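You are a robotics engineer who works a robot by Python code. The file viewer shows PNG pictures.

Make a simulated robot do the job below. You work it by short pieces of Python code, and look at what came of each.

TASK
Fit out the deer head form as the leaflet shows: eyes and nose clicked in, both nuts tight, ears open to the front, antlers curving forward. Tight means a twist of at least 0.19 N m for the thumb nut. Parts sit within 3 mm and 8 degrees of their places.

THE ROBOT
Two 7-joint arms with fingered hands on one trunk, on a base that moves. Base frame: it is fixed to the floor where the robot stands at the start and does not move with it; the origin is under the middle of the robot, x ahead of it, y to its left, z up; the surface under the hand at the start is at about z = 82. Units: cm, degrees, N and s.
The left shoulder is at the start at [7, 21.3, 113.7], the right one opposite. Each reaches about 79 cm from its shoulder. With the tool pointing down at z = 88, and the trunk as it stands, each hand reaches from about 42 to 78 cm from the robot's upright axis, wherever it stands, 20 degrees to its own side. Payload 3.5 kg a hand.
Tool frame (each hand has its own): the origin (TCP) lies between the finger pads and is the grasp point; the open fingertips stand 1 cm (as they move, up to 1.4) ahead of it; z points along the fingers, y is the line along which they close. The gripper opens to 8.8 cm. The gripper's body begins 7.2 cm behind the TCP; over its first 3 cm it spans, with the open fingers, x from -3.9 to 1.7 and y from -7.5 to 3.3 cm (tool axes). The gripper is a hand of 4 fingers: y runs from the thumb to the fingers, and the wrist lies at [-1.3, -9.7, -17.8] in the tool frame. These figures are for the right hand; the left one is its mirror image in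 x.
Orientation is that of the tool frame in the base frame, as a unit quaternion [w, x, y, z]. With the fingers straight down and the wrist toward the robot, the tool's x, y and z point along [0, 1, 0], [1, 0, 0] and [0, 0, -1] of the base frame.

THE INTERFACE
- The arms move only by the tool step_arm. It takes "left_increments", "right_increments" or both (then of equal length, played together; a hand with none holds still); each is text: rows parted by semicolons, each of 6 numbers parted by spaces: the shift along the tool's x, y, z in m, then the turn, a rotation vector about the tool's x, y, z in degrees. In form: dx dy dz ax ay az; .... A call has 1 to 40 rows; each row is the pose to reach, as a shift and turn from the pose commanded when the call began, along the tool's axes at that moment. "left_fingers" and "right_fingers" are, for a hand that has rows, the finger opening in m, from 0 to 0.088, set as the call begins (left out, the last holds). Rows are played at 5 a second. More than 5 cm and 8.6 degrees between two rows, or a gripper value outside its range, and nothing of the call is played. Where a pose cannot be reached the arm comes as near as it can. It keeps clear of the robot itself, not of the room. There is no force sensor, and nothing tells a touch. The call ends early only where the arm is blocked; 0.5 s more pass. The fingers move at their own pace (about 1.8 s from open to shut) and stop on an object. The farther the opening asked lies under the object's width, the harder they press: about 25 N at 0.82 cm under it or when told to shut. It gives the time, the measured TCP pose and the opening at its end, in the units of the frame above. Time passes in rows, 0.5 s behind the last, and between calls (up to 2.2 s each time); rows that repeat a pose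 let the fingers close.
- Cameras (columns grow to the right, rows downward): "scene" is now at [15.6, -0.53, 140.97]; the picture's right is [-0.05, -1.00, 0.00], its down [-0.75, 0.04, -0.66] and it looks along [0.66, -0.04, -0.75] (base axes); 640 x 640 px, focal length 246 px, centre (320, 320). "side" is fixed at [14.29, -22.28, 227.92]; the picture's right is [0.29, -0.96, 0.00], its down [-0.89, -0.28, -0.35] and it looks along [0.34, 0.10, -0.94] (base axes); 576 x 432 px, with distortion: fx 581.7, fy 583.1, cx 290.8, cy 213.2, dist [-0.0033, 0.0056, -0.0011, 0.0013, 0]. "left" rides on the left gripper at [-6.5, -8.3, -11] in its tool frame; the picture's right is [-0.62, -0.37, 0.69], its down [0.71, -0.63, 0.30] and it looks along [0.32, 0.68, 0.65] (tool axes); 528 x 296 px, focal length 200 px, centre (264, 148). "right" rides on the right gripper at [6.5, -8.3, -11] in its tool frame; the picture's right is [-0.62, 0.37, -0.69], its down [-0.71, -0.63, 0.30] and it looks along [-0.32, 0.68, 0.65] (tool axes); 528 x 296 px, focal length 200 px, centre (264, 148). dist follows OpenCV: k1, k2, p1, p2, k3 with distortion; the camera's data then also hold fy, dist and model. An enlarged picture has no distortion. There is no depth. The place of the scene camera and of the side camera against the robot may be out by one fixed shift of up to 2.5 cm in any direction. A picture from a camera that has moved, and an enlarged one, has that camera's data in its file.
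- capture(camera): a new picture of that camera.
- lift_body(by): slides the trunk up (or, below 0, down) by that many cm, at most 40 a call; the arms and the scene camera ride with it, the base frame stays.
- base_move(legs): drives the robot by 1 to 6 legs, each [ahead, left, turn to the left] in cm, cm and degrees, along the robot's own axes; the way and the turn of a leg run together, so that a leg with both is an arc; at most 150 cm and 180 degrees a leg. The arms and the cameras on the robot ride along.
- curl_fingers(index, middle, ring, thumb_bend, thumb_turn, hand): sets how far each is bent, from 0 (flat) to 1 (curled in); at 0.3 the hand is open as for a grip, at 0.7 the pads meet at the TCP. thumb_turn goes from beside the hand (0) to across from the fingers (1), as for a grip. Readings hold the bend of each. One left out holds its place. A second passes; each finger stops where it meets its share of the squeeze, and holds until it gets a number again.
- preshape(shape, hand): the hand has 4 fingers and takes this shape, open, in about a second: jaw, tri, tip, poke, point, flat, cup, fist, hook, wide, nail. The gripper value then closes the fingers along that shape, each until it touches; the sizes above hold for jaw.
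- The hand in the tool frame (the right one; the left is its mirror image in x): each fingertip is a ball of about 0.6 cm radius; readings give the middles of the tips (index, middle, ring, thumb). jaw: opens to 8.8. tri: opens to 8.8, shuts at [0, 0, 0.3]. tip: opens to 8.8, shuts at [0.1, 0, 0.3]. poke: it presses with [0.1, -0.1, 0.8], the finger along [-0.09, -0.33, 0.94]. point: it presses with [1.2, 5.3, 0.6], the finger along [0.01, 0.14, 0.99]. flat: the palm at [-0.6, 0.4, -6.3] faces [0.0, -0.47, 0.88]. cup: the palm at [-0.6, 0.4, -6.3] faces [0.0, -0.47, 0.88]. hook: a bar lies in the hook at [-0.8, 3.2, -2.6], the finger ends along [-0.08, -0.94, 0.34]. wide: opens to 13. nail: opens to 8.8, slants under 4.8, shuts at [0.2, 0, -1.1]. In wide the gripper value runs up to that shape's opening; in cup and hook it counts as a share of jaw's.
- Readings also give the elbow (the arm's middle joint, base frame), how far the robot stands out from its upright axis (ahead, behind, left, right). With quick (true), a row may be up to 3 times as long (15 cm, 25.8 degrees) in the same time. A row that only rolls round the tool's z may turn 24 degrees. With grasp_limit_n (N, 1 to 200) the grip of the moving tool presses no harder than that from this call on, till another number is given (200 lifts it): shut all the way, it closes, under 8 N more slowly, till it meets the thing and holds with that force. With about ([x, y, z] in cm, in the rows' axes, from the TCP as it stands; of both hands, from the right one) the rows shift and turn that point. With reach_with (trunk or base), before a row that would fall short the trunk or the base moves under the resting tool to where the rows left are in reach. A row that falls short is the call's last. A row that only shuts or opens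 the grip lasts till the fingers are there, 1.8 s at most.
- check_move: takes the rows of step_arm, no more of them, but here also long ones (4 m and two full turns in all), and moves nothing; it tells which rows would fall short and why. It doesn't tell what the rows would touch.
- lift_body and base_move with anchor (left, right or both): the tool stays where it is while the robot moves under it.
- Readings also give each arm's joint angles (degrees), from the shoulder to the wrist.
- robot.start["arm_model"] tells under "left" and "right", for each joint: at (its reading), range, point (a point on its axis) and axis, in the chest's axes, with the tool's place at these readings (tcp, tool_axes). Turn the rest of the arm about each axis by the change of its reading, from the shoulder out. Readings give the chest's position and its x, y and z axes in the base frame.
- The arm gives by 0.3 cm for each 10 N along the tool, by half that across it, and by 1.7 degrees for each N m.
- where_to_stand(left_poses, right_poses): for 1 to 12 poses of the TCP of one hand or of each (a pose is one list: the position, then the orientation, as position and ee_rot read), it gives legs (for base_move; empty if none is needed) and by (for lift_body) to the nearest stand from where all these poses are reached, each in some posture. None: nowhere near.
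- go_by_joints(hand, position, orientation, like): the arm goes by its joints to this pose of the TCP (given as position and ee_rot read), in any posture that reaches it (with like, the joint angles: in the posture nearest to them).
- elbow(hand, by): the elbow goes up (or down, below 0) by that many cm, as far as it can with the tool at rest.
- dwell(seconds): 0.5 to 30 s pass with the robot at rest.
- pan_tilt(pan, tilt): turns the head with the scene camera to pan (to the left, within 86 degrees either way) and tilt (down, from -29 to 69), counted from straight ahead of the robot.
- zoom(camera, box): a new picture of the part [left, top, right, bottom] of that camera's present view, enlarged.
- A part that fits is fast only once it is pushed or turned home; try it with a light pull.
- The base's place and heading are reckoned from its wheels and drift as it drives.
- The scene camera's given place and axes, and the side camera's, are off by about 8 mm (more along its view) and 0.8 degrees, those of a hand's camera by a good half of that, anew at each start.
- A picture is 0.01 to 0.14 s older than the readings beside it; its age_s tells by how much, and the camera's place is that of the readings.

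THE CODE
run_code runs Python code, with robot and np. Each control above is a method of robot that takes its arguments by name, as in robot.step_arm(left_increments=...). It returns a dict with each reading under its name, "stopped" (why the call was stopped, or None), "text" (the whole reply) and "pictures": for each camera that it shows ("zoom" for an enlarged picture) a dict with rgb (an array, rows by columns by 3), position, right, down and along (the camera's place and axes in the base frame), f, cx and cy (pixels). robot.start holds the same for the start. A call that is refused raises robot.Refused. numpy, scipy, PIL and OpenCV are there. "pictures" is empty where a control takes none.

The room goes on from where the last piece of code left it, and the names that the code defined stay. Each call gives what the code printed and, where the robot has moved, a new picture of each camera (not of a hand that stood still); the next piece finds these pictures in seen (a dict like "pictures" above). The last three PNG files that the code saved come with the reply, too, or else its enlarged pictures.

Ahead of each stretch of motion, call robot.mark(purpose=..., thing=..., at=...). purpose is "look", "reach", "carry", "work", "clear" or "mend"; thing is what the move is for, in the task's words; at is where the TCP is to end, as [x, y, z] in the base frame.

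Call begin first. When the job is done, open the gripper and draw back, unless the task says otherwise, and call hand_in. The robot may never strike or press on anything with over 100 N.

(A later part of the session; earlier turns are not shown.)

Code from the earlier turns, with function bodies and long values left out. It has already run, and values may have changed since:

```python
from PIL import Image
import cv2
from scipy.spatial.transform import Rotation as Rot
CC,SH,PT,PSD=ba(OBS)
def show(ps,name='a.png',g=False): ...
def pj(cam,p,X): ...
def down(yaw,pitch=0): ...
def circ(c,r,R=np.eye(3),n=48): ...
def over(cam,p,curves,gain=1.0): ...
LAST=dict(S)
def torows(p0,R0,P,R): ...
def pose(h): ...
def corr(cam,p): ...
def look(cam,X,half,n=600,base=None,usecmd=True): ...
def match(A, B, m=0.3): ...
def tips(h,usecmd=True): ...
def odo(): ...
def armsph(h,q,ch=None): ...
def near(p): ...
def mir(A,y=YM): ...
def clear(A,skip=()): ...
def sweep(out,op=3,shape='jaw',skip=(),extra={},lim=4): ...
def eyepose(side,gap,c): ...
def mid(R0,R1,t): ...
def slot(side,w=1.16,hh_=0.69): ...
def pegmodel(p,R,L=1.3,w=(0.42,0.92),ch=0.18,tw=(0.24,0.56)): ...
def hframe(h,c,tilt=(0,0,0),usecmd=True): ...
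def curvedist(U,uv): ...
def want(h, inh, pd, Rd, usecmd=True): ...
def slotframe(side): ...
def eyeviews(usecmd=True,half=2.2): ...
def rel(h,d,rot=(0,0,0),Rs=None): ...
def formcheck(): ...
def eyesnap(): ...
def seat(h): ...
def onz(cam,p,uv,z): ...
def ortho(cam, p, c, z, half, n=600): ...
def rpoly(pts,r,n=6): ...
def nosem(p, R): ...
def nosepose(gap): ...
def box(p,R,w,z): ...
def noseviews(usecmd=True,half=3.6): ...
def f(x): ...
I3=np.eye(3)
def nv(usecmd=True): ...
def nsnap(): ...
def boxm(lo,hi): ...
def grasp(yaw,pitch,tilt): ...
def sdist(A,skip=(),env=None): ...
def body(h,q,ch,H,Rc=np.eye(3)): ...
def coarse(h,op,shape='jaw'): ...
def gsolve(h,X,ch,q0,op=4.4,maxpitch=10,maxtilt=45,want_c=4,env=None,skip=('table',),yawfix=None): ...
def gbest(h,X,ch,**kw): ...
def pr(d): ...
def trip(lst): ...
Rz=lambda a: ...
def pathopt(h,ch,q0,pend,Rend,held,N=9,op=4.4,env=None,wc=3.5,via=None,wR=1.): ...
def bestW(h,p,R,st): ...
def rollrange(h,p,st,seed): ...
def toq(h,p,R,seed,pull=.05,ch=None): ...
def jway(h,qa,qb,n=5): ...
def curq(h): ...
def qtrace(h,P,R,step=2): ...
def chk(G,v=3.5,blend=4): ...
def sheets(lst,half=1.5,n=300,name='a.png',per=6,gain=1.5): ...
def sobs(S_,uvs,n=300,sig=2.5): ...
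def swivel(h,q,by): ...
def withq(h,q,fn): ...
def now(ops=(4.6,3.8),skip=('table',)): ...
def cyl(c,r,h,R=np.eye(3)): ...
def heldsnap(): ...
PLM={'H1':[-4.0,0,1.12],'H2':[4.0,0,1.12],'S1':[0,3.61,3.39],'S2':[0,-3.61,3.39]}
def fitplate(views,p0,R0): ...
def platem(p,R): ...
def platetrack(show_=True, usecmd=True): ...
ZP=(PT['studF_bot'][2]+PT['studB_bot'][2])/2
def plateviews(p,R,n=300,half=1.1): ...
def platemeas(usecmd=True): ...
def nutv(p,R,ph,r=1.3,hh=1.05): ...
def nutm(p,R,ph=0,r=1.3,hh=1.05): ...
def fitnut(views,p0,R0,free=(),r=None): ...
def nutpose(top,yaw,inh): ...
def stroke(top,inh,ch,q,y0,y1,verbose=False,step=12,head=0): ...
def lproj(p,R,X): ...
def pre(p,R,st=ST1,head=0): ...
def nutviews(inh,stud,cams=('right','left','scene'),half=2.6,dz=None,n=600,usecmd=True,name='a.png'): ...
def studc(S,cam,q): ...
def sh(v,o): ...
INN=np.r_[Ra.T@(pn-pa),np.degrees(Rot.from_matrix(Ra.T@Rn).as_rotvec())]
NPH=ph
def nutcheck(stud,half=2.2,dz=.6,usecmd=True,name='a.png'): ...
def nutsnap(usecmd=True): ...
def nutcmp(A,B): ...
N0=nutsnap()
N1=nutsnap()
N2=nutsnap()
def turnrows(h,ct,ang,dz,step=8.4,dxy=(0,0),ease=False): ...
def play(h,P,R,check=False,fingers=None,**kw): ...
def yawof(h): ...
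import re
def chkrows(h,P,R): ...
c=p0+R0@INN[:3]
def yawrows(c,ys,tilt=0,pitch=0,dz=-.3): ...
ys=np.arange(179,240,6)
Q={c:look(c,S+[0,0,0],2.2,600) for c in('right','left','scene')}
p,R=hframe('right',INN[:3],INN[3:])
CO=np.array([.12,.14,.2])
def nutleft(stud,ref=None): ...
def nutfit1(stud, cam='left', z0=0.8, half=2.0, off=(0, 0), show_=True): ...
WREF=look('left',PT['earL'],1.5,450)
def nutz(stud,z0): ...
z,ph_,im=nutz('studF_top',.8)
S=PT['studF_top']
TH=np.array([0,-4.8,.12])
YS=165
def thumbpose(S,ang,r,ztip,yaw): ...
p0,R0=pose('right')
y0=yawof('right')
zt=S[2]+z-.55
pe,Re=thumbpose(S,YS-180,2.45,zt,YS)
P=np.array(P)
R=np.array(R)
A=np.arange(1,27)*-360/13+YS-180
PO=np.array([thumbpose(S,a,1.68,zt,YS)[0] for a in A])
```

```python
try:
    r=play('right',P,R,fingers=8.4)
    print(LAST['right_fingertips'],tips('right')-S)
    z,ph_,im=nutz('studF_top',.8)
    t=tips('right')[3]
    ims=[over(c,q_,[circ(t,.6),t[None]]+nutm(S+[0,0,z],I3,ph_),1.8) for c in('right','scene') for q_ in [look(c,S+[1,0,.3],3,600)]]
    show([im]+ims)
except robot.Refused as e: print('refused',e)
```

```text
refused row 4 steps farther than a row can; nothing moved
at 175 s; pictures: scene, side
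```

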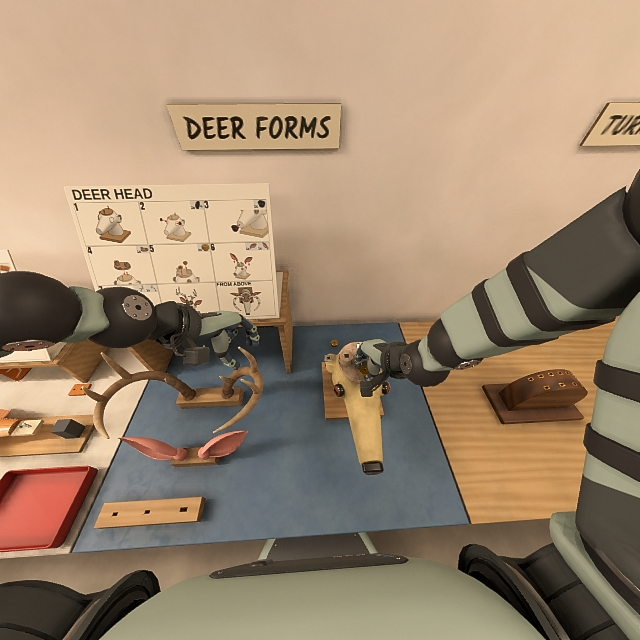

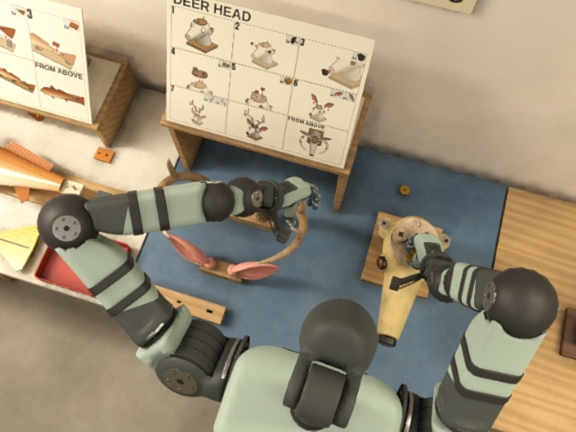

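```python
pm=np.r_[pe[:2],p0[2]+2.4]
P=[p0,p0+[0,0,1.0],p0+[-.6,.2,2.0],pm];R=[R0,mid(R0,down(y0+4),.5),down(y0+4),down(y0+12)]
for k in range(1,7): P.append(pm);R.append(down(y0+12+(YS-8-y0-12)*k/6))
P+=[pe+[0,0,1.3],pe+[0,0,.4],pe];R+=[down(YS-2),Re,Re];P=np.array(P);R=np.array(R)
def after():
    global z,ph_
    print(LAST['right_fingertips'],tips('right')-S)
    z,ph_,im=nutz(STUD,.7)
    t=tips('right')[3]
    ims=[over(c,q_,[circ(t,.6),t[None]]+nutm(S+[0,0,z],I3,ph_),1.8) for c in('right','scene') for q_ in [look(c,S+[1,0,.3],3,600)]]
    show([im]+ims)
STUD='studF_top'
try:
    r=play('right',P,R,fingers=8.4);after()
except robot.Refused as e: print('refused',e)
```

```text
right 13 rows 7.9 s; at [ 54.54 -35.84 105.82] yaw 165 dev [-0.16  0.13  0.14] [-0.09 -0.07  0.32] open 7.8 q [ 131.   -5.    2.   94.  -38.  -68. -129.]
[[0.77, 4.78, 0.3], [-0.75, 4.88, 0.33], [-2.12, -0.57, -4.75], [0.03, -4.73, 0.24]] [[-7.02  1.33  0.1 ]
 [-6.72  2.83  0.07]
 [-1.09  2.71  5.14]
 [ 2.35 -0.46  0.14]]
nut top above stud top 0.7 phase 24.1 du -12.8 ref [3.45 2.05] 0.98
at 183 s; pictures: scene, right, side, a.png
```

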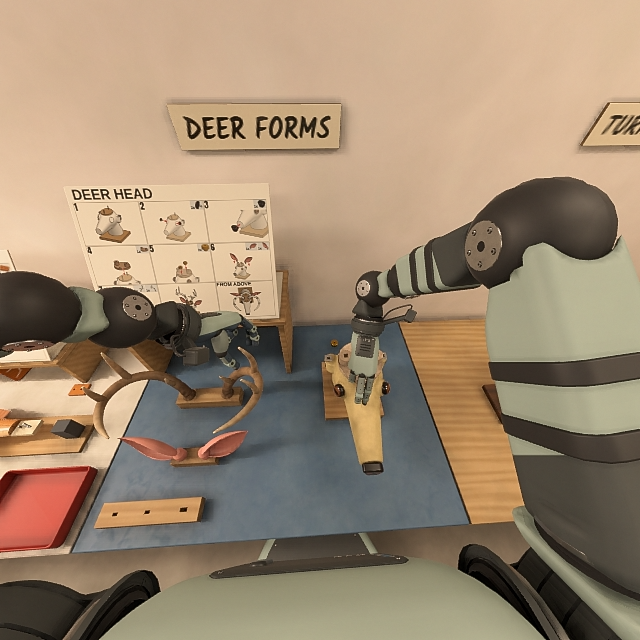

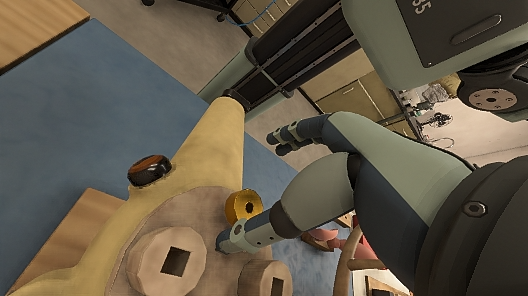

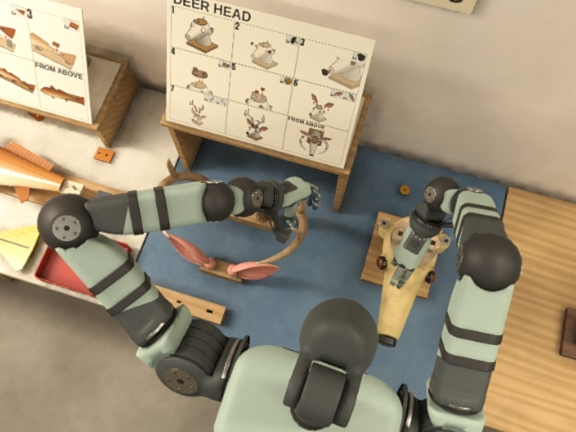

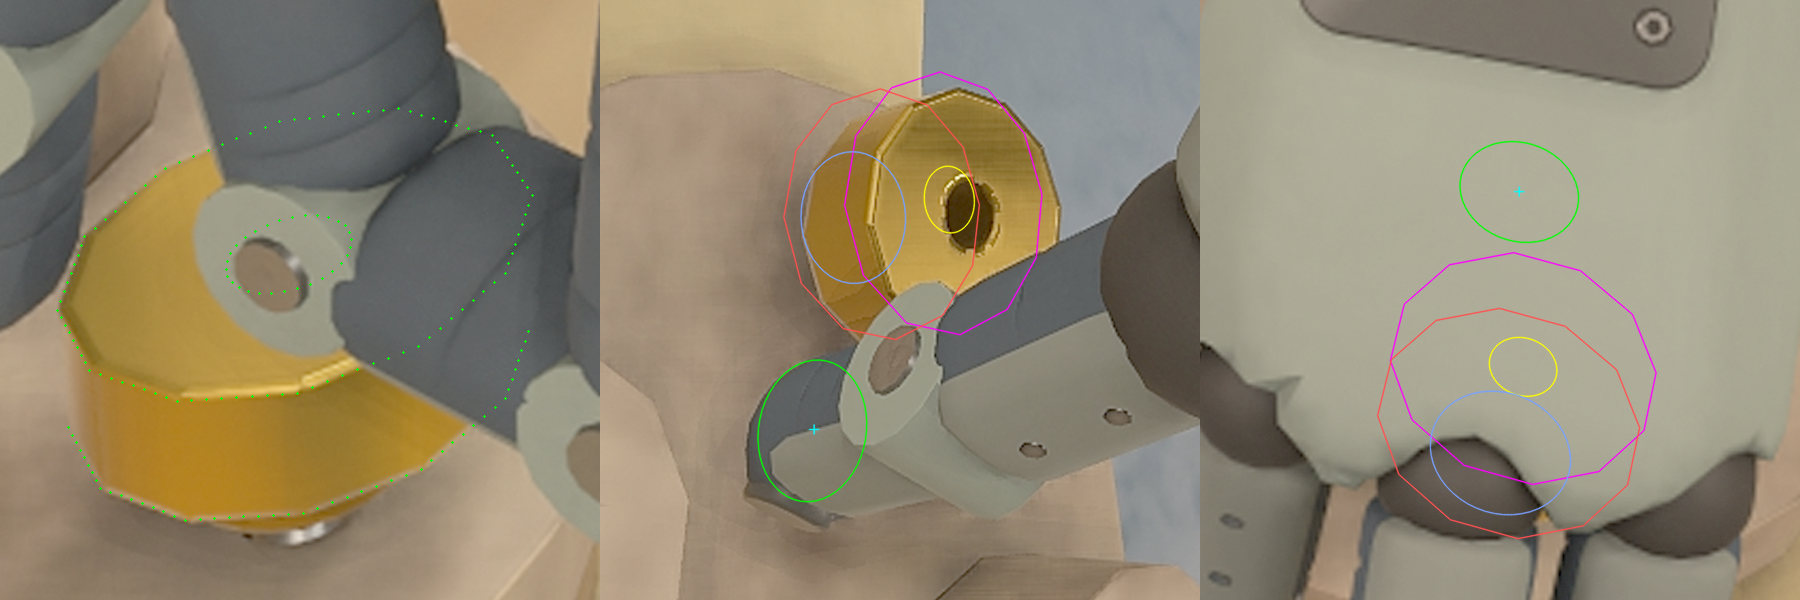

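```python
TH=np.array([.03,-4.73,.24])
def orbit(S,a0,n,r,z0,dzo=-.13,lead=(),out=(),per=13):
    A=a0-np.arange(1,n+1)*360/per;rs=np.full(n,r);rs[:len(lead)]=lead
    if len(out): rs[-len(out):]=out
    zs=z0+dzo*np.arange(1,n+1)/per
    return np.array([thumbpose(S,a,r_,z_,YS)[0] for a,r_,z_ in zip(A,rs,zs)]),np.array([down(YS)]*n),A[-1],zs[-1]
P,R,A1,Z1=orbit(S,YS-180,16,1.68,S[2]+.15,lead=(2.1,1.8))
r=play('right',P,R);after()
```

```text
right 16 rows 4.2 s; at [ 52.01 -36.86 105.78] yaw 165 dev [ 0.08 -0.02  0.02] [-0.07  0.09  0.41] open 7.73 q [ 135.   -7.   -1.  101.  -39.  -64. -131.]
[[0.77, 4.78, 0.3], [-0.75, 4.88, 0.33], [-2.12, -0.57, -4.75], [0.11, -4.84, 0.14]] [[-9.55  0.22  0.09]
 [-9.24  1.71  0.06]
 [-3.61  1.59  5.13]
 [-0.1  -1.7   0.23]]
nut top above stud top 0.693 phase 4.4 du -12.3 ref [-7.22 14.52] 0.99
at 191 s; pictures: scene, right, side, a.png
```

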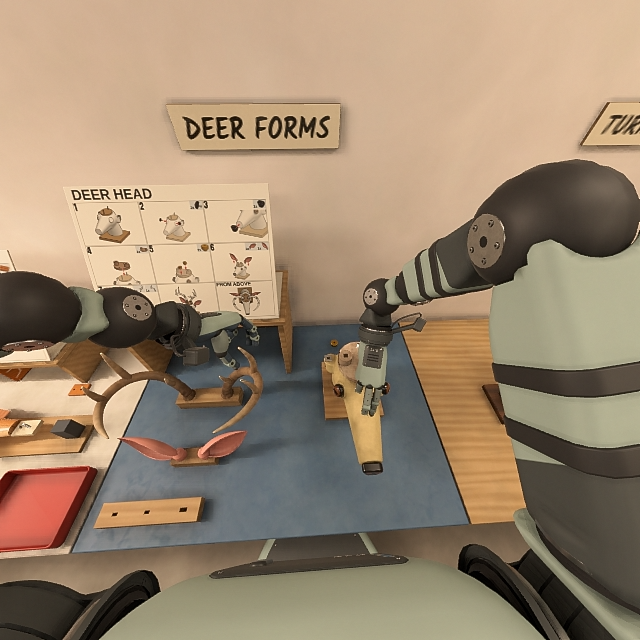

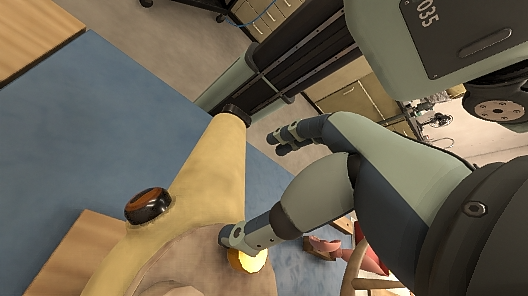

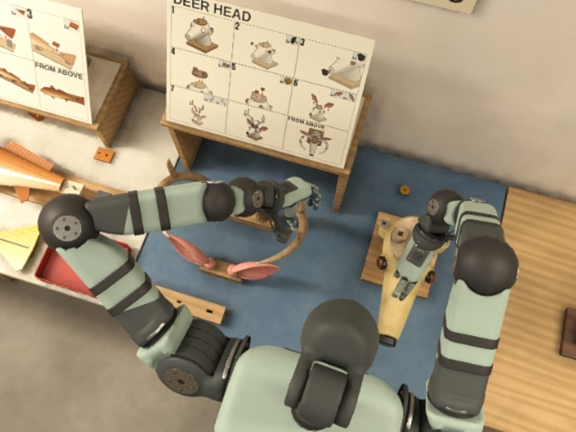

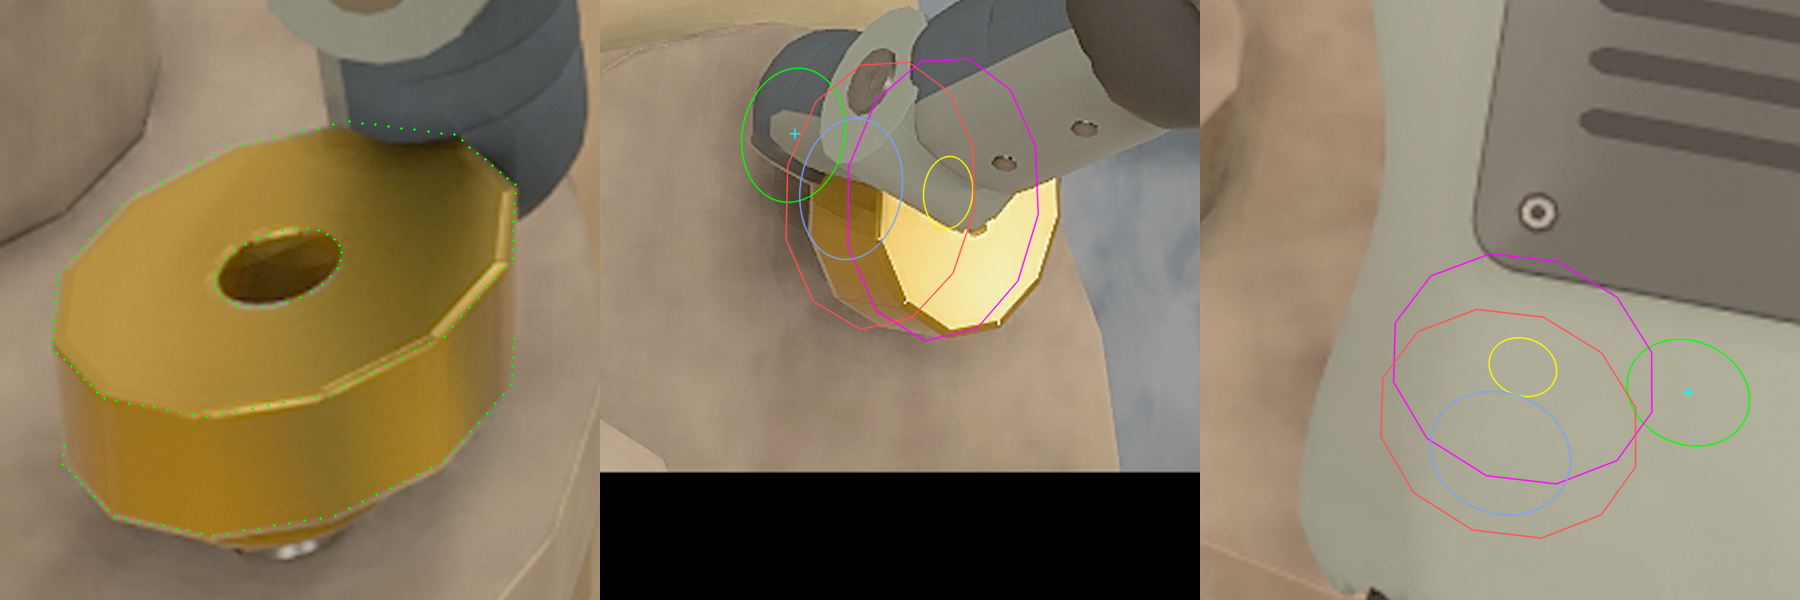

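```python
print({k:(v if k!='rgb' else v.shape) for k,v in WREF.items()})
def rewarp(q,X,half=2.2,n=600,ref=WREF):
    # the picture as if from the reference pose (the left hand stands still)
    q=dict(q)
    return q
for nm,N in(('N0',N0),('N1',N1),('N2',N2)): print(nm,{k:(np.round(v,3) if k not in('rgb','cam','vid') else '') for k,v in N['left'].items() if k in('position','along','f','cx','cy')})
qn=look('left',S+[0,0,0],2.2,440)
print({k:np.round(v,3) for k,v in qn.items() if k in('position','along','f','cx','cy')})
show([over('left',x,[],1.8) for x in(N1['left'],N2['left'],qn)]+[cv2.resize(over('left',Q['left'],[],1.8),(440,440))])
```

```text
{'position': array([ 45.59, -11.5 , 129.31]), 'right': array([-0.66, -0.55, -0.51]), 'down': array([-0.31,  0.82, -0.48]), 'along': array([ 0.68, -0.16, -0.71]), 'f': np.float64(5548.633516024869), 'cx': np.float64(-1676.1933382929592), 'cy': np.float64(1036.2977048579803), 'age_s': 0.039, 'rgb': (450, 450, 3), 'ep': 4, 'cam': 'left', 'vid': ('left', 174.7)}
N0 {'position': array([ 45.61, -11.47, 129.31]), 'along': array([ 0.68, -0.16, -0.71]), 'f': np.float64(2800.164), 'cx': np.float64(-1642.854), 'cy': np.float64(1424.626)}
N1 {'position': array([ 45.62, -11.48, 129.32]), 'along': array([ 0.68, -0.16, -0.71]), 'f': np.float64(2831.276), 'cx': np.float64(-1663.645), 'cy': np.float64(1409.693)}
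N2 {'position': array([ 45.6 , -11.47, 129.32]), 'along': array([ 0.68, -0.16, -0.71]), 'f': np.float64(2851.147), 'cx': np.float64(-1677.536), 'cy': np.float64(1384.68)}
{'position': array([ 45.61, -11.52, 129.29]), 'along': array([ 0.68, -0.16, -0.71]), 'f': np.float64(2843.023), 'cx': np.float64(-1681.082), 'cy': np.float64(1397.696)}
at 193 s; pictures: a.png
```

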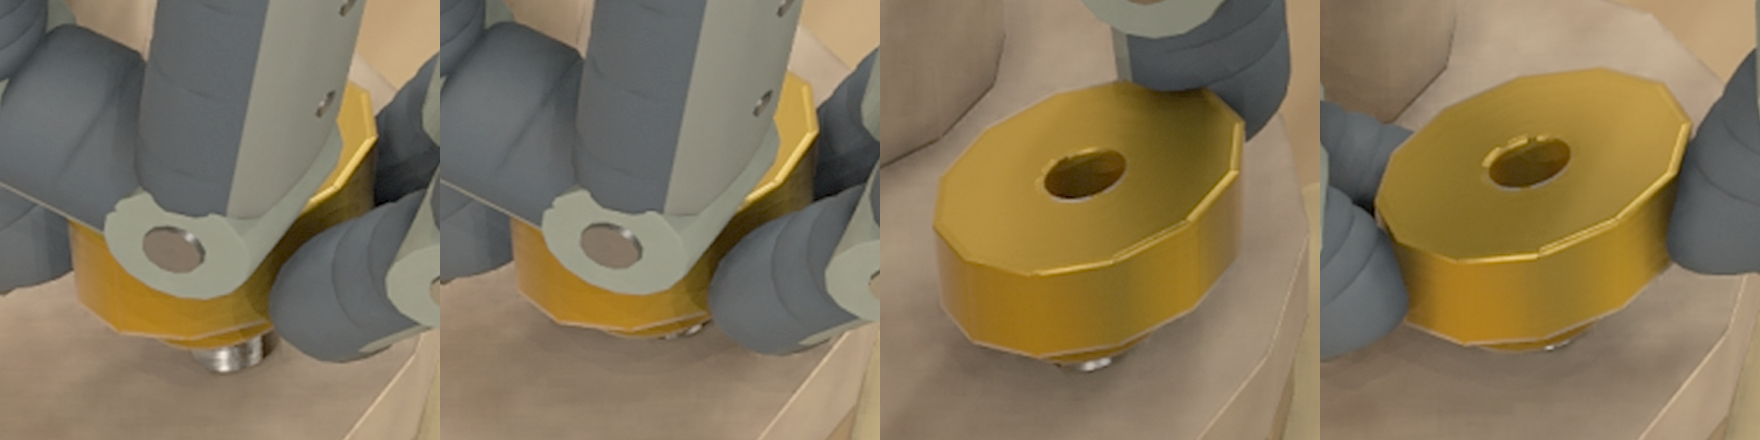

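```python
from scipy.ndimage import map_coordinates as mc
from scipy.optimize import minimize
def edgeimg(q,s=1.0):
    g=cv2.GaussianBlur(q['rgb'].astype(np.float32),(0,0),1.2);gx=cv2.Sobel(g,cv2.CV_32F,1,0);gy=cv2.Sobel(g,cv2.CV_32F,0,1)
    E=cv2.GaussianBlur(np.sqrt((gx**2+gy**2).sum(2)),(0,0),s);return np.minimum(E,np.percentile(E,97))
def nutpts(q,p,R,ph):
    t,b=nutv(p,R,ph,1.305,1.04);s=np.linspace(0,1,8,endpoint=False)[:,None,None];c=corr(q['cam'],q)['position']-p
    T=(t*(1-s)+np.roll(t,-1,0)*s).reshape(-1,3);B=(b*(1-s)+np.roll(b,-1,0)*s).reshape(-1,3);B=B[((B-p)[:,:2]@c[:2])>0]
    return pj(q['cam'],q,np.vstack([T,B,circ(p,.345,R,n=30)]))
def nutfull(q,p0,ph0):
    c=corr(q['cam'],q)['position']-p0;e1=np.cross([0,0,1],c);e1/=np.linalg.norm(e1);e2=np.cross(e1,[0,0,1])
    def un(x): return p0+e1*x[0]/100+np.array([0,0,x[1]/100]),Rot.from_rotvec(np.radians(e1*x[2]+e2*x[3])).as_matrix(),x[4]
    x=np.array([0,0,0,0,ph0],float)
    for s in(6,3,1):
        E=edgeimg(q,s);f=lambda x:-mc(E,nutpts(q,*un(x)).T[::-1],order=1).mean()
        x=minimize(f,x,method='Nelder-Mead',options=dict(initial_simplex=x+np.vstack([np.zeros(5),np.diag([3,3,1.5,1.5,3])]),maxfev=800)).x
    im=over(q['cam'],q,[],1.8)
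    for u,v in nutpts(q,*un(x)): cv2.circle(im,(int(u),int(v)),1,(0,255,0),-1)
    print('side %.3f z %.3f lean to camera %.1f lean sideways %.1f phase %.1f'%(x[0]/100,p0[2]-S[2]+x[1]/100,x[2],x[3],x[4]%30));return cv2.resize(im,(600,600))
qn=look('left',S+[0,0,0],2.2,600)
show([nutfull(N2['left'],S+[.05,0,.75],14),nutfull(Q['left'],S+[.08,0,.7],26.7),nutfull(qn,S+[.1,0,.6],4.4)])
print(match(WREF,look('left',PT['earL'],1.5,450),.25),LAST['right_fingertips'])
show([over(c,look(c,S+[0,0,.3],2.2,600),[],1.8) for c in('right','side','scene')],'b.png')
```

```text
side -0.034 z 0.745 lean to camera 2.2 lean sideways 1.8 phase 13.5
side 0.006 z 0.718 lean to camera -0.9 lean sideways 0.2 phase 25.6
side -0.015 z 0.575 lean to camera -0.5 lean sideways 0.6 phase 1.8
(array([-6.65, 14.06]), 0.9890773892402649) [[0.77, 4.78, 0.3], [-0.75, 4.88, 0.33], [-2.12, -0.57, -4.75], [0.11, -4.84, 0.14]]
at 199 s; pictures: a.png, b.png
```

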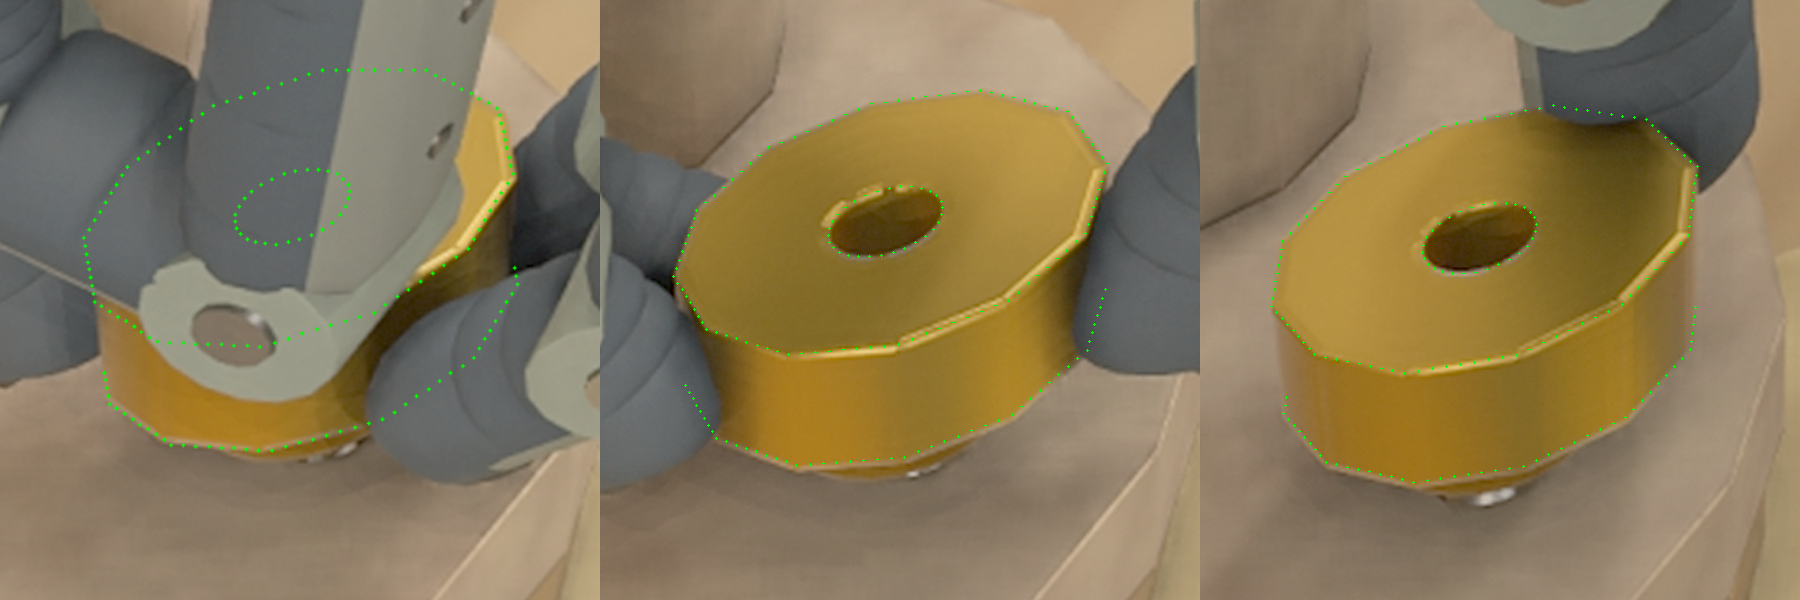

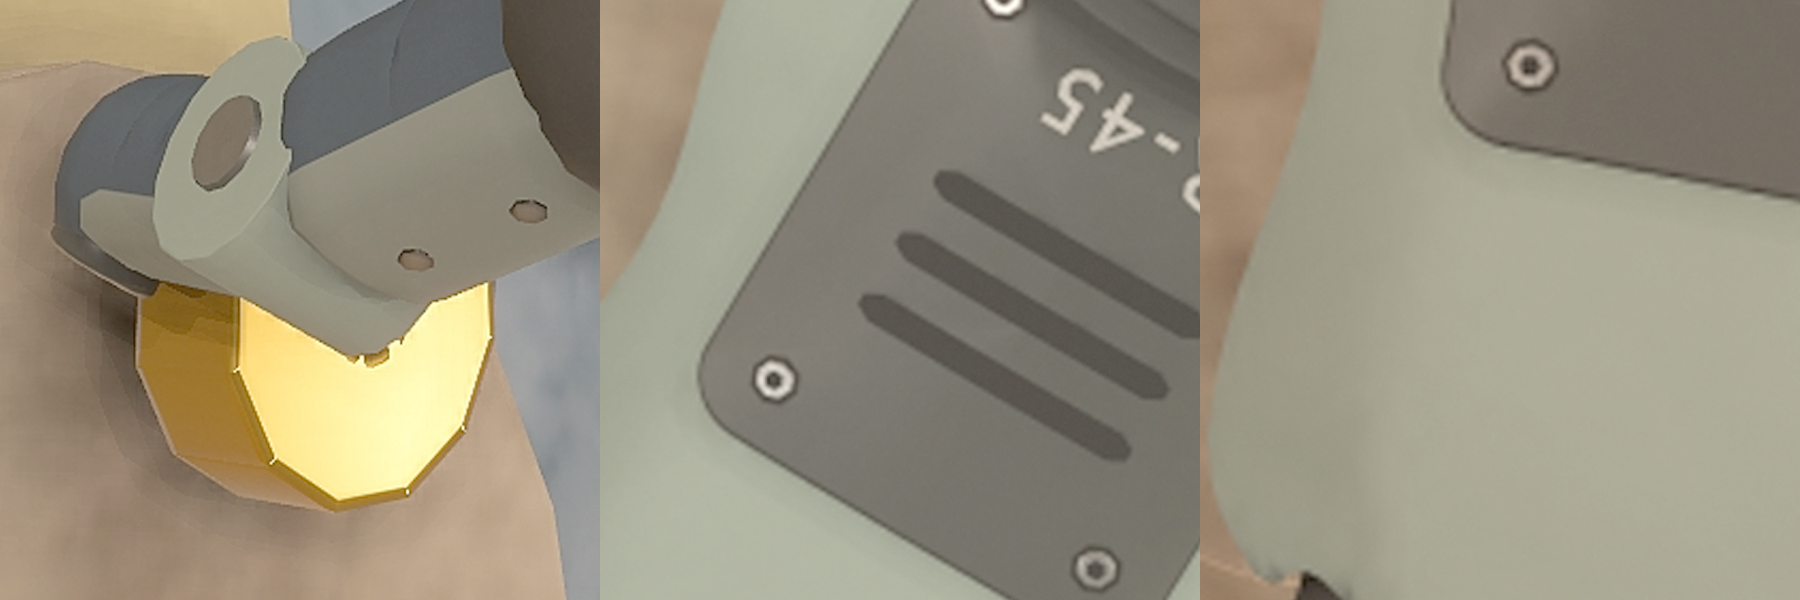

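```python
z,ph0,im0=nutz(STUD,.7)
P=np.array([thumbpose(S,A1-d,1.68,Z1,YS)[0] for d in(8,15)]);A1-=15
r=play('right',P,np.array([down(YS)]*2))
print(LAST['right_fingertips'][3]);z,ph_,im=nutz(STUD,.7);print('turned',(ph0-ph_)%30);show([im0,im])
```

```text
nut top above stud top 0.685 phase 1.8 du -11.1 ref [-6.61 13.3 ] 0.99
right 2 rows 17.1 s; at [ 51.59 -36.74 105.78] yaw 165 dev [ 0.05 -0.08  0.07] [-0.16  0.02  0.64] open 7.45 q [ 135.   -7.   -1.  102.  -39.  -63. -131.]
[0.1, -4.53, 0.11]
nut top above stud top 0.681 phase 4.7 du -11.9 ref [-6.15 12.92] 0.99
turned 27.1353974142111
at 206 s; pictures: scene, right, side, a.png
```

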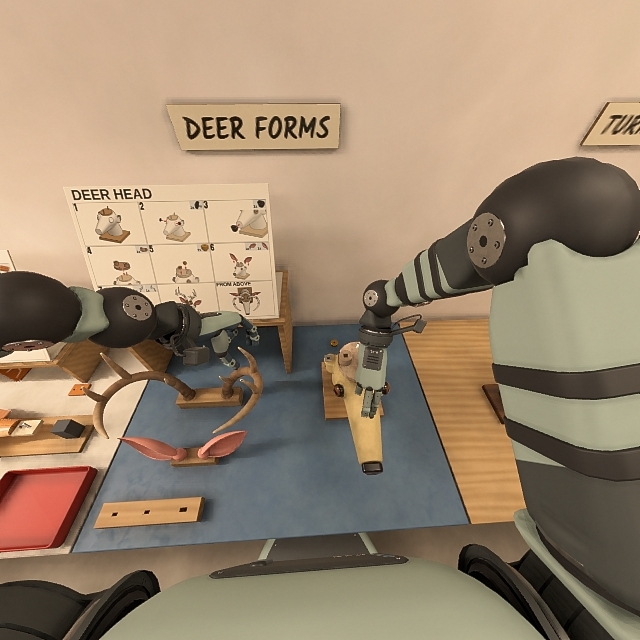

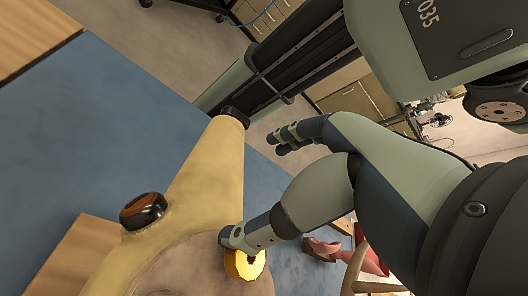

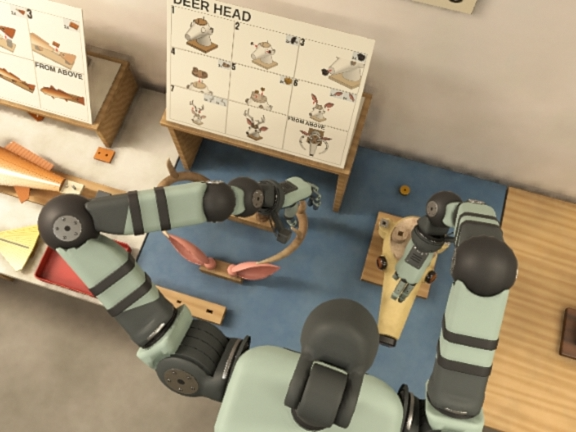

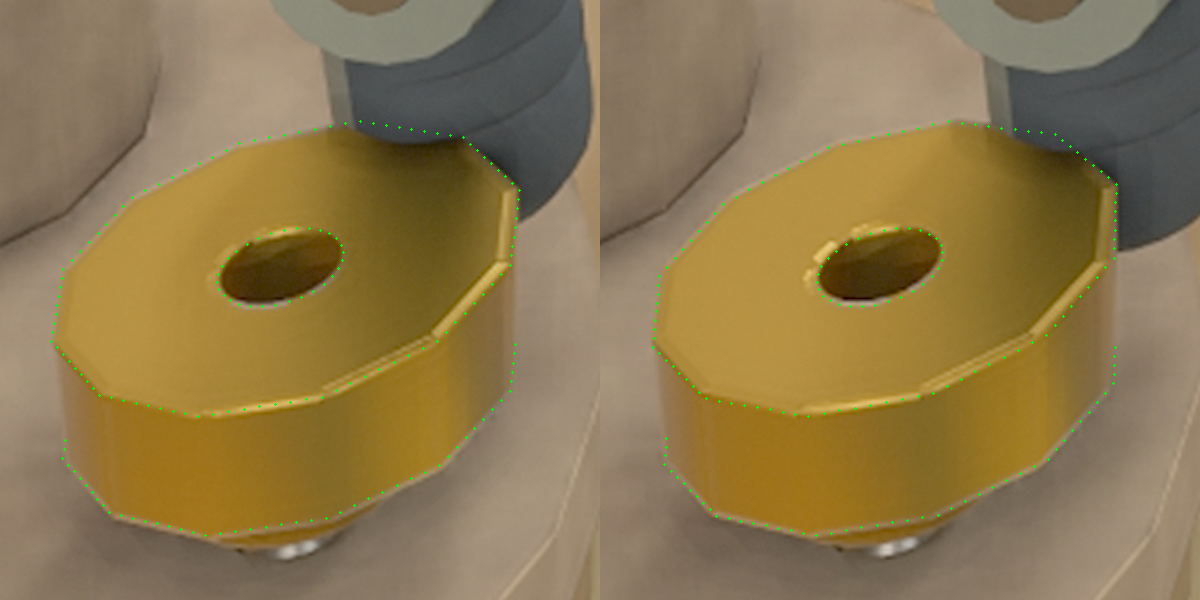

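```python
qn=look('left',S+[0,0,0],2.2,600)
def toraw(q,ref):
    k=ref['f']/q['f'];M=np.array([[k,0,ref['cx']-q['cx']*k+(k-1)/2],[0,k,ref['cy']-q['cy']*k+(k-1)/2]]);o=dict(ref);o['rgb']=cv2.warpAffine(q['rgb'],M,ref['rgb'].shape[1::-1],flags=cv2.INTER_CUBIC);return o
ims=[toraw(x,qn) for x in(N2['left'],Q['left'],qn)]
out=[]
for x in ims:
    im=over('left',x,[],1.8)[300:,:].copy()
    for v in range(20,300,40): cv2.line(im,(0,v),(599,v),(0,255,255),1)
    out.append(cv2.resize(im,(1200,600),interpolation=cv2.INTER_CUBIC))
Image.fromarray(np.vstack(out)).save('a.png')
```

```text
at 208 s; pictures: a.png
```

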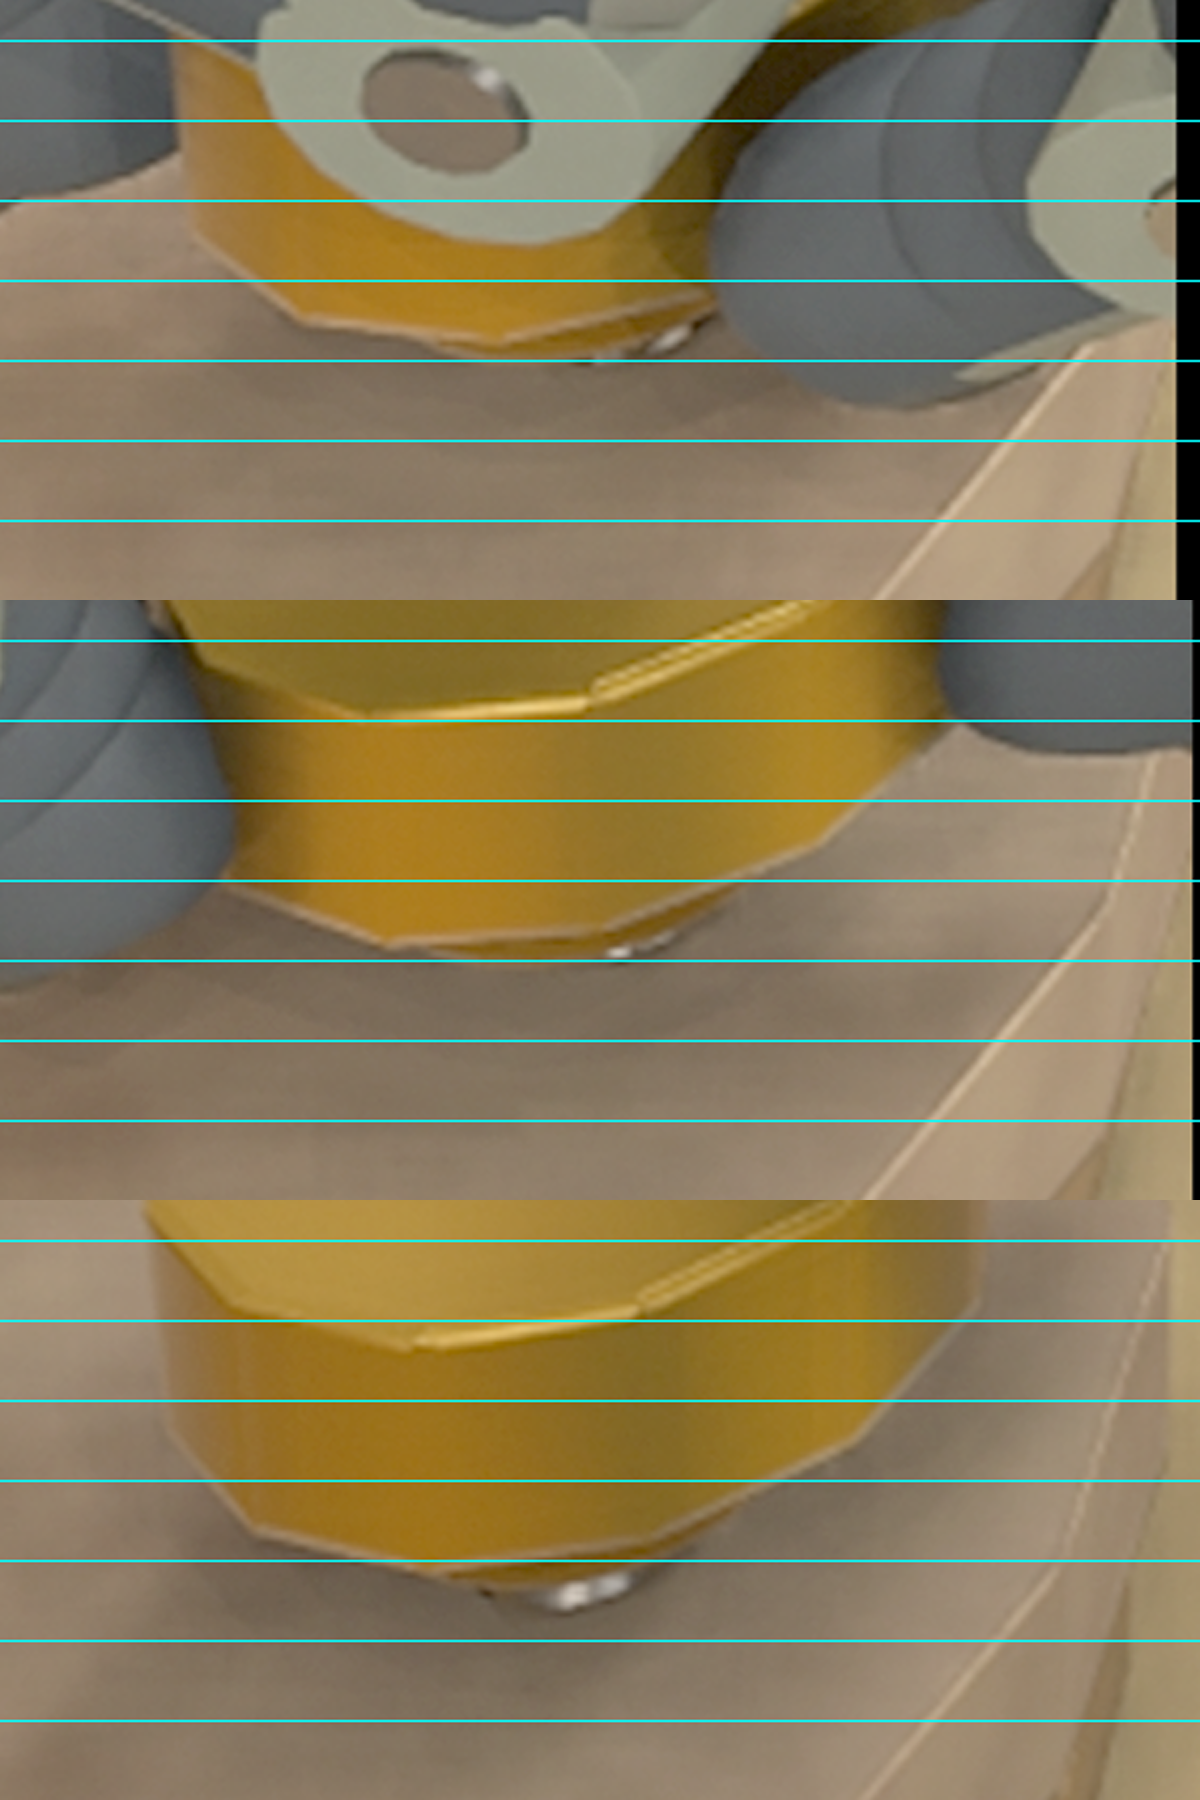

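```python
P,R,A1,Z1=orbit(S,A1,15,1.45,Z1,dzo=-.15,lead=(1.55,),per=15)
r=play('right',P,R)
print(LAST['right_fingertips'][3]);z,ph_,im=nutz(STUD,.7);show([im0,im])
```

```text
right 15 rows 9.1 s; at [ 51.68 -36.53 105.63] yaw 165 dev [-0.    0.09  0.14] [-0.07  0.09  0.57] open 7.33 q [ 135.   -8.   -1.  102.  -40.  -63. -131.]
[0.4, -4.5, 0.1]
nut top above stud top 0.623 phase 19.5 du -14.0 ref [-9.76 17.76] 0.99
at 215 s; pictures: scene, side, a.png
```

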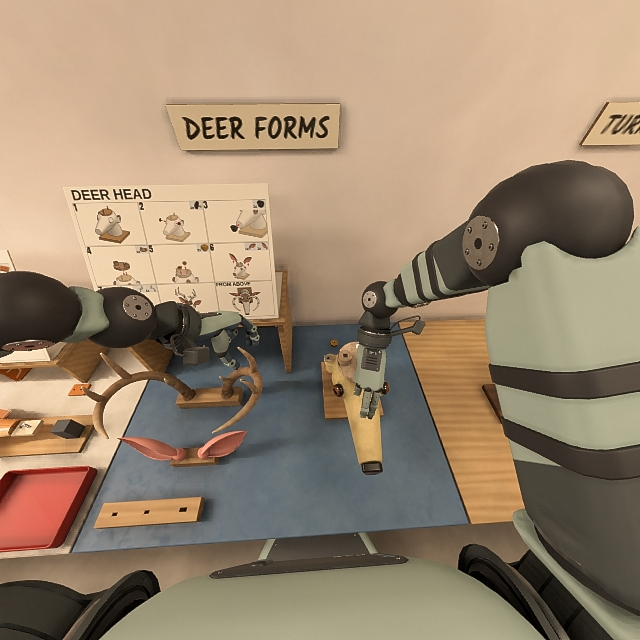

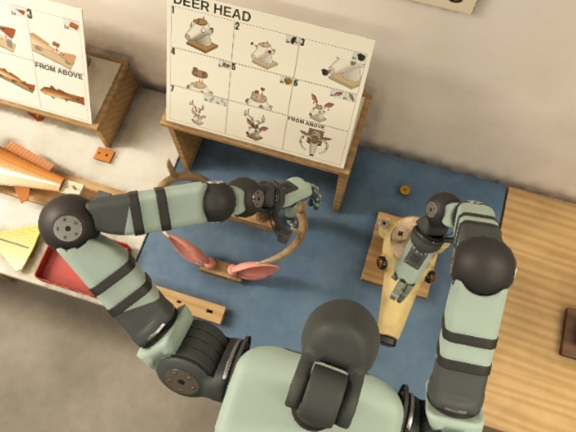

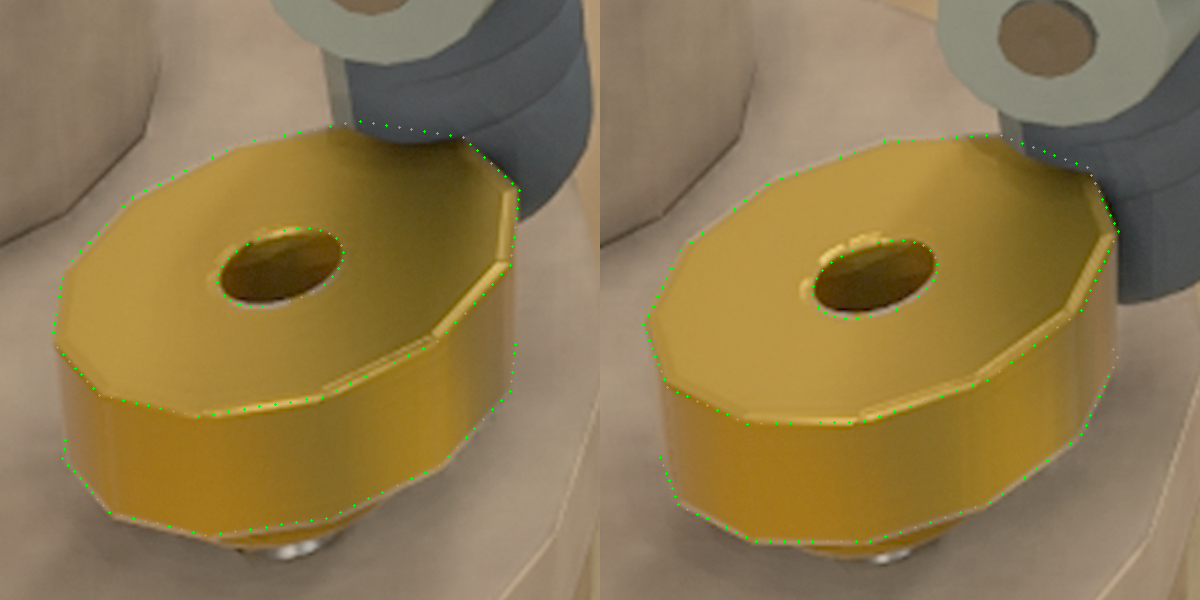

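```python
pc=np.r_[(PT['studF_top']+PT['studB_top'])[:2]/2,ZP]
qa=look('left',pc+[0,0,2],7,900);qb=look('scene',pc+[0,0,2],7,900)
show([over('left',qa,[box(pc+PLM['S1'],I3,(1.08,1.08),0),box(pc+PLM['S2'],I3,(1.08,1.08),0),circ(pc+PLM['H2'],.37),circ(pc+[0,0,1.12],5.45)],1.7),over('scene',qb,[box(pc+PLM['S1'],I3,(1.08,1.08),0),box(pc+PLM['S2'],I3,(1.08,1.08),0),circ(pc+PLM['H2'],.37),circ(pc+[0,0,1.12],5.45)],1.7)])
```

```text
at 218 s; pictures: a.png
```

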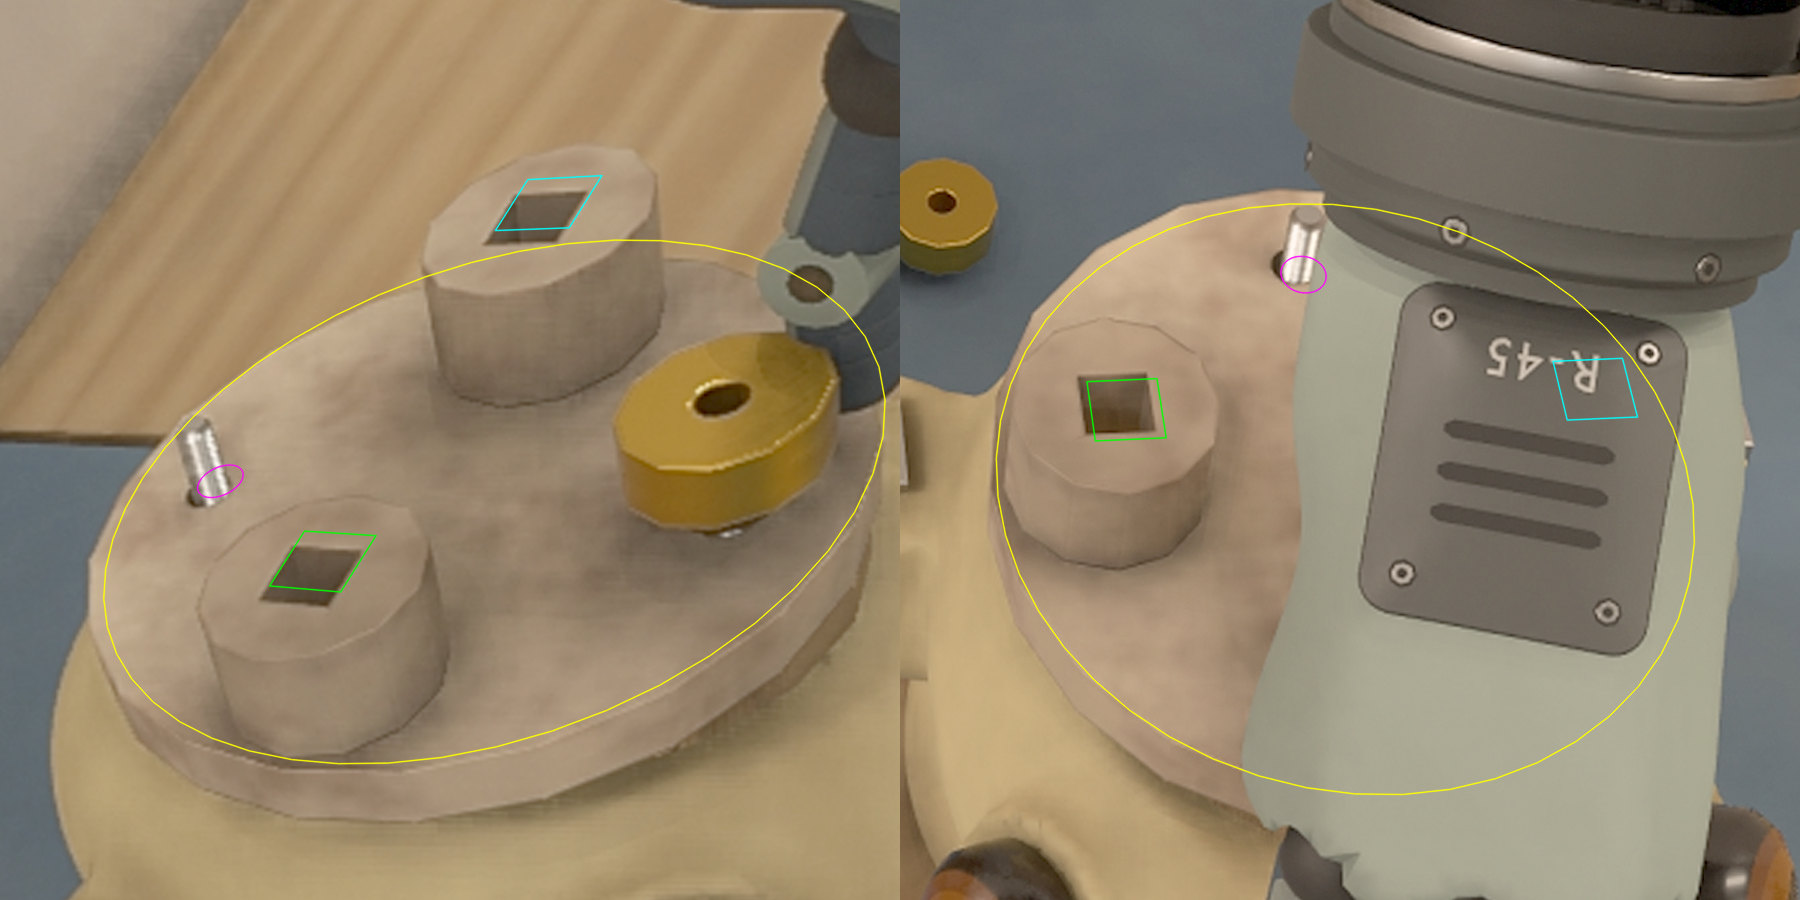

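```python
P,R,A1,Z1=orbit(S,A1,40,1.15,Z1,dzo=0.0,lead=(1.3,),out=(1.5,2.1),per=13)
r=play('right',P,R)
print(LAST['right_fingertips'][3]);z,ph_,im=nutz(STUD,.7);show([im0,im])
```

```text
right 40 rows 15.5 s; at [ 50.62 -36.53 105.63] yaw 165 dev [-0.14  0.04  0.07] [-0.16  0.02  0.32] open 7.88 q [ 136.   -9.   -3.  105.  -42.  -61. -131.]
[-0.03, -4.77, 0.24]
nut top above stud top 0.504 phase 11.3 du -13.8 ref [3.06 2.32] 0.99
at 229 s; pictures: scene, right, side, a.png
```

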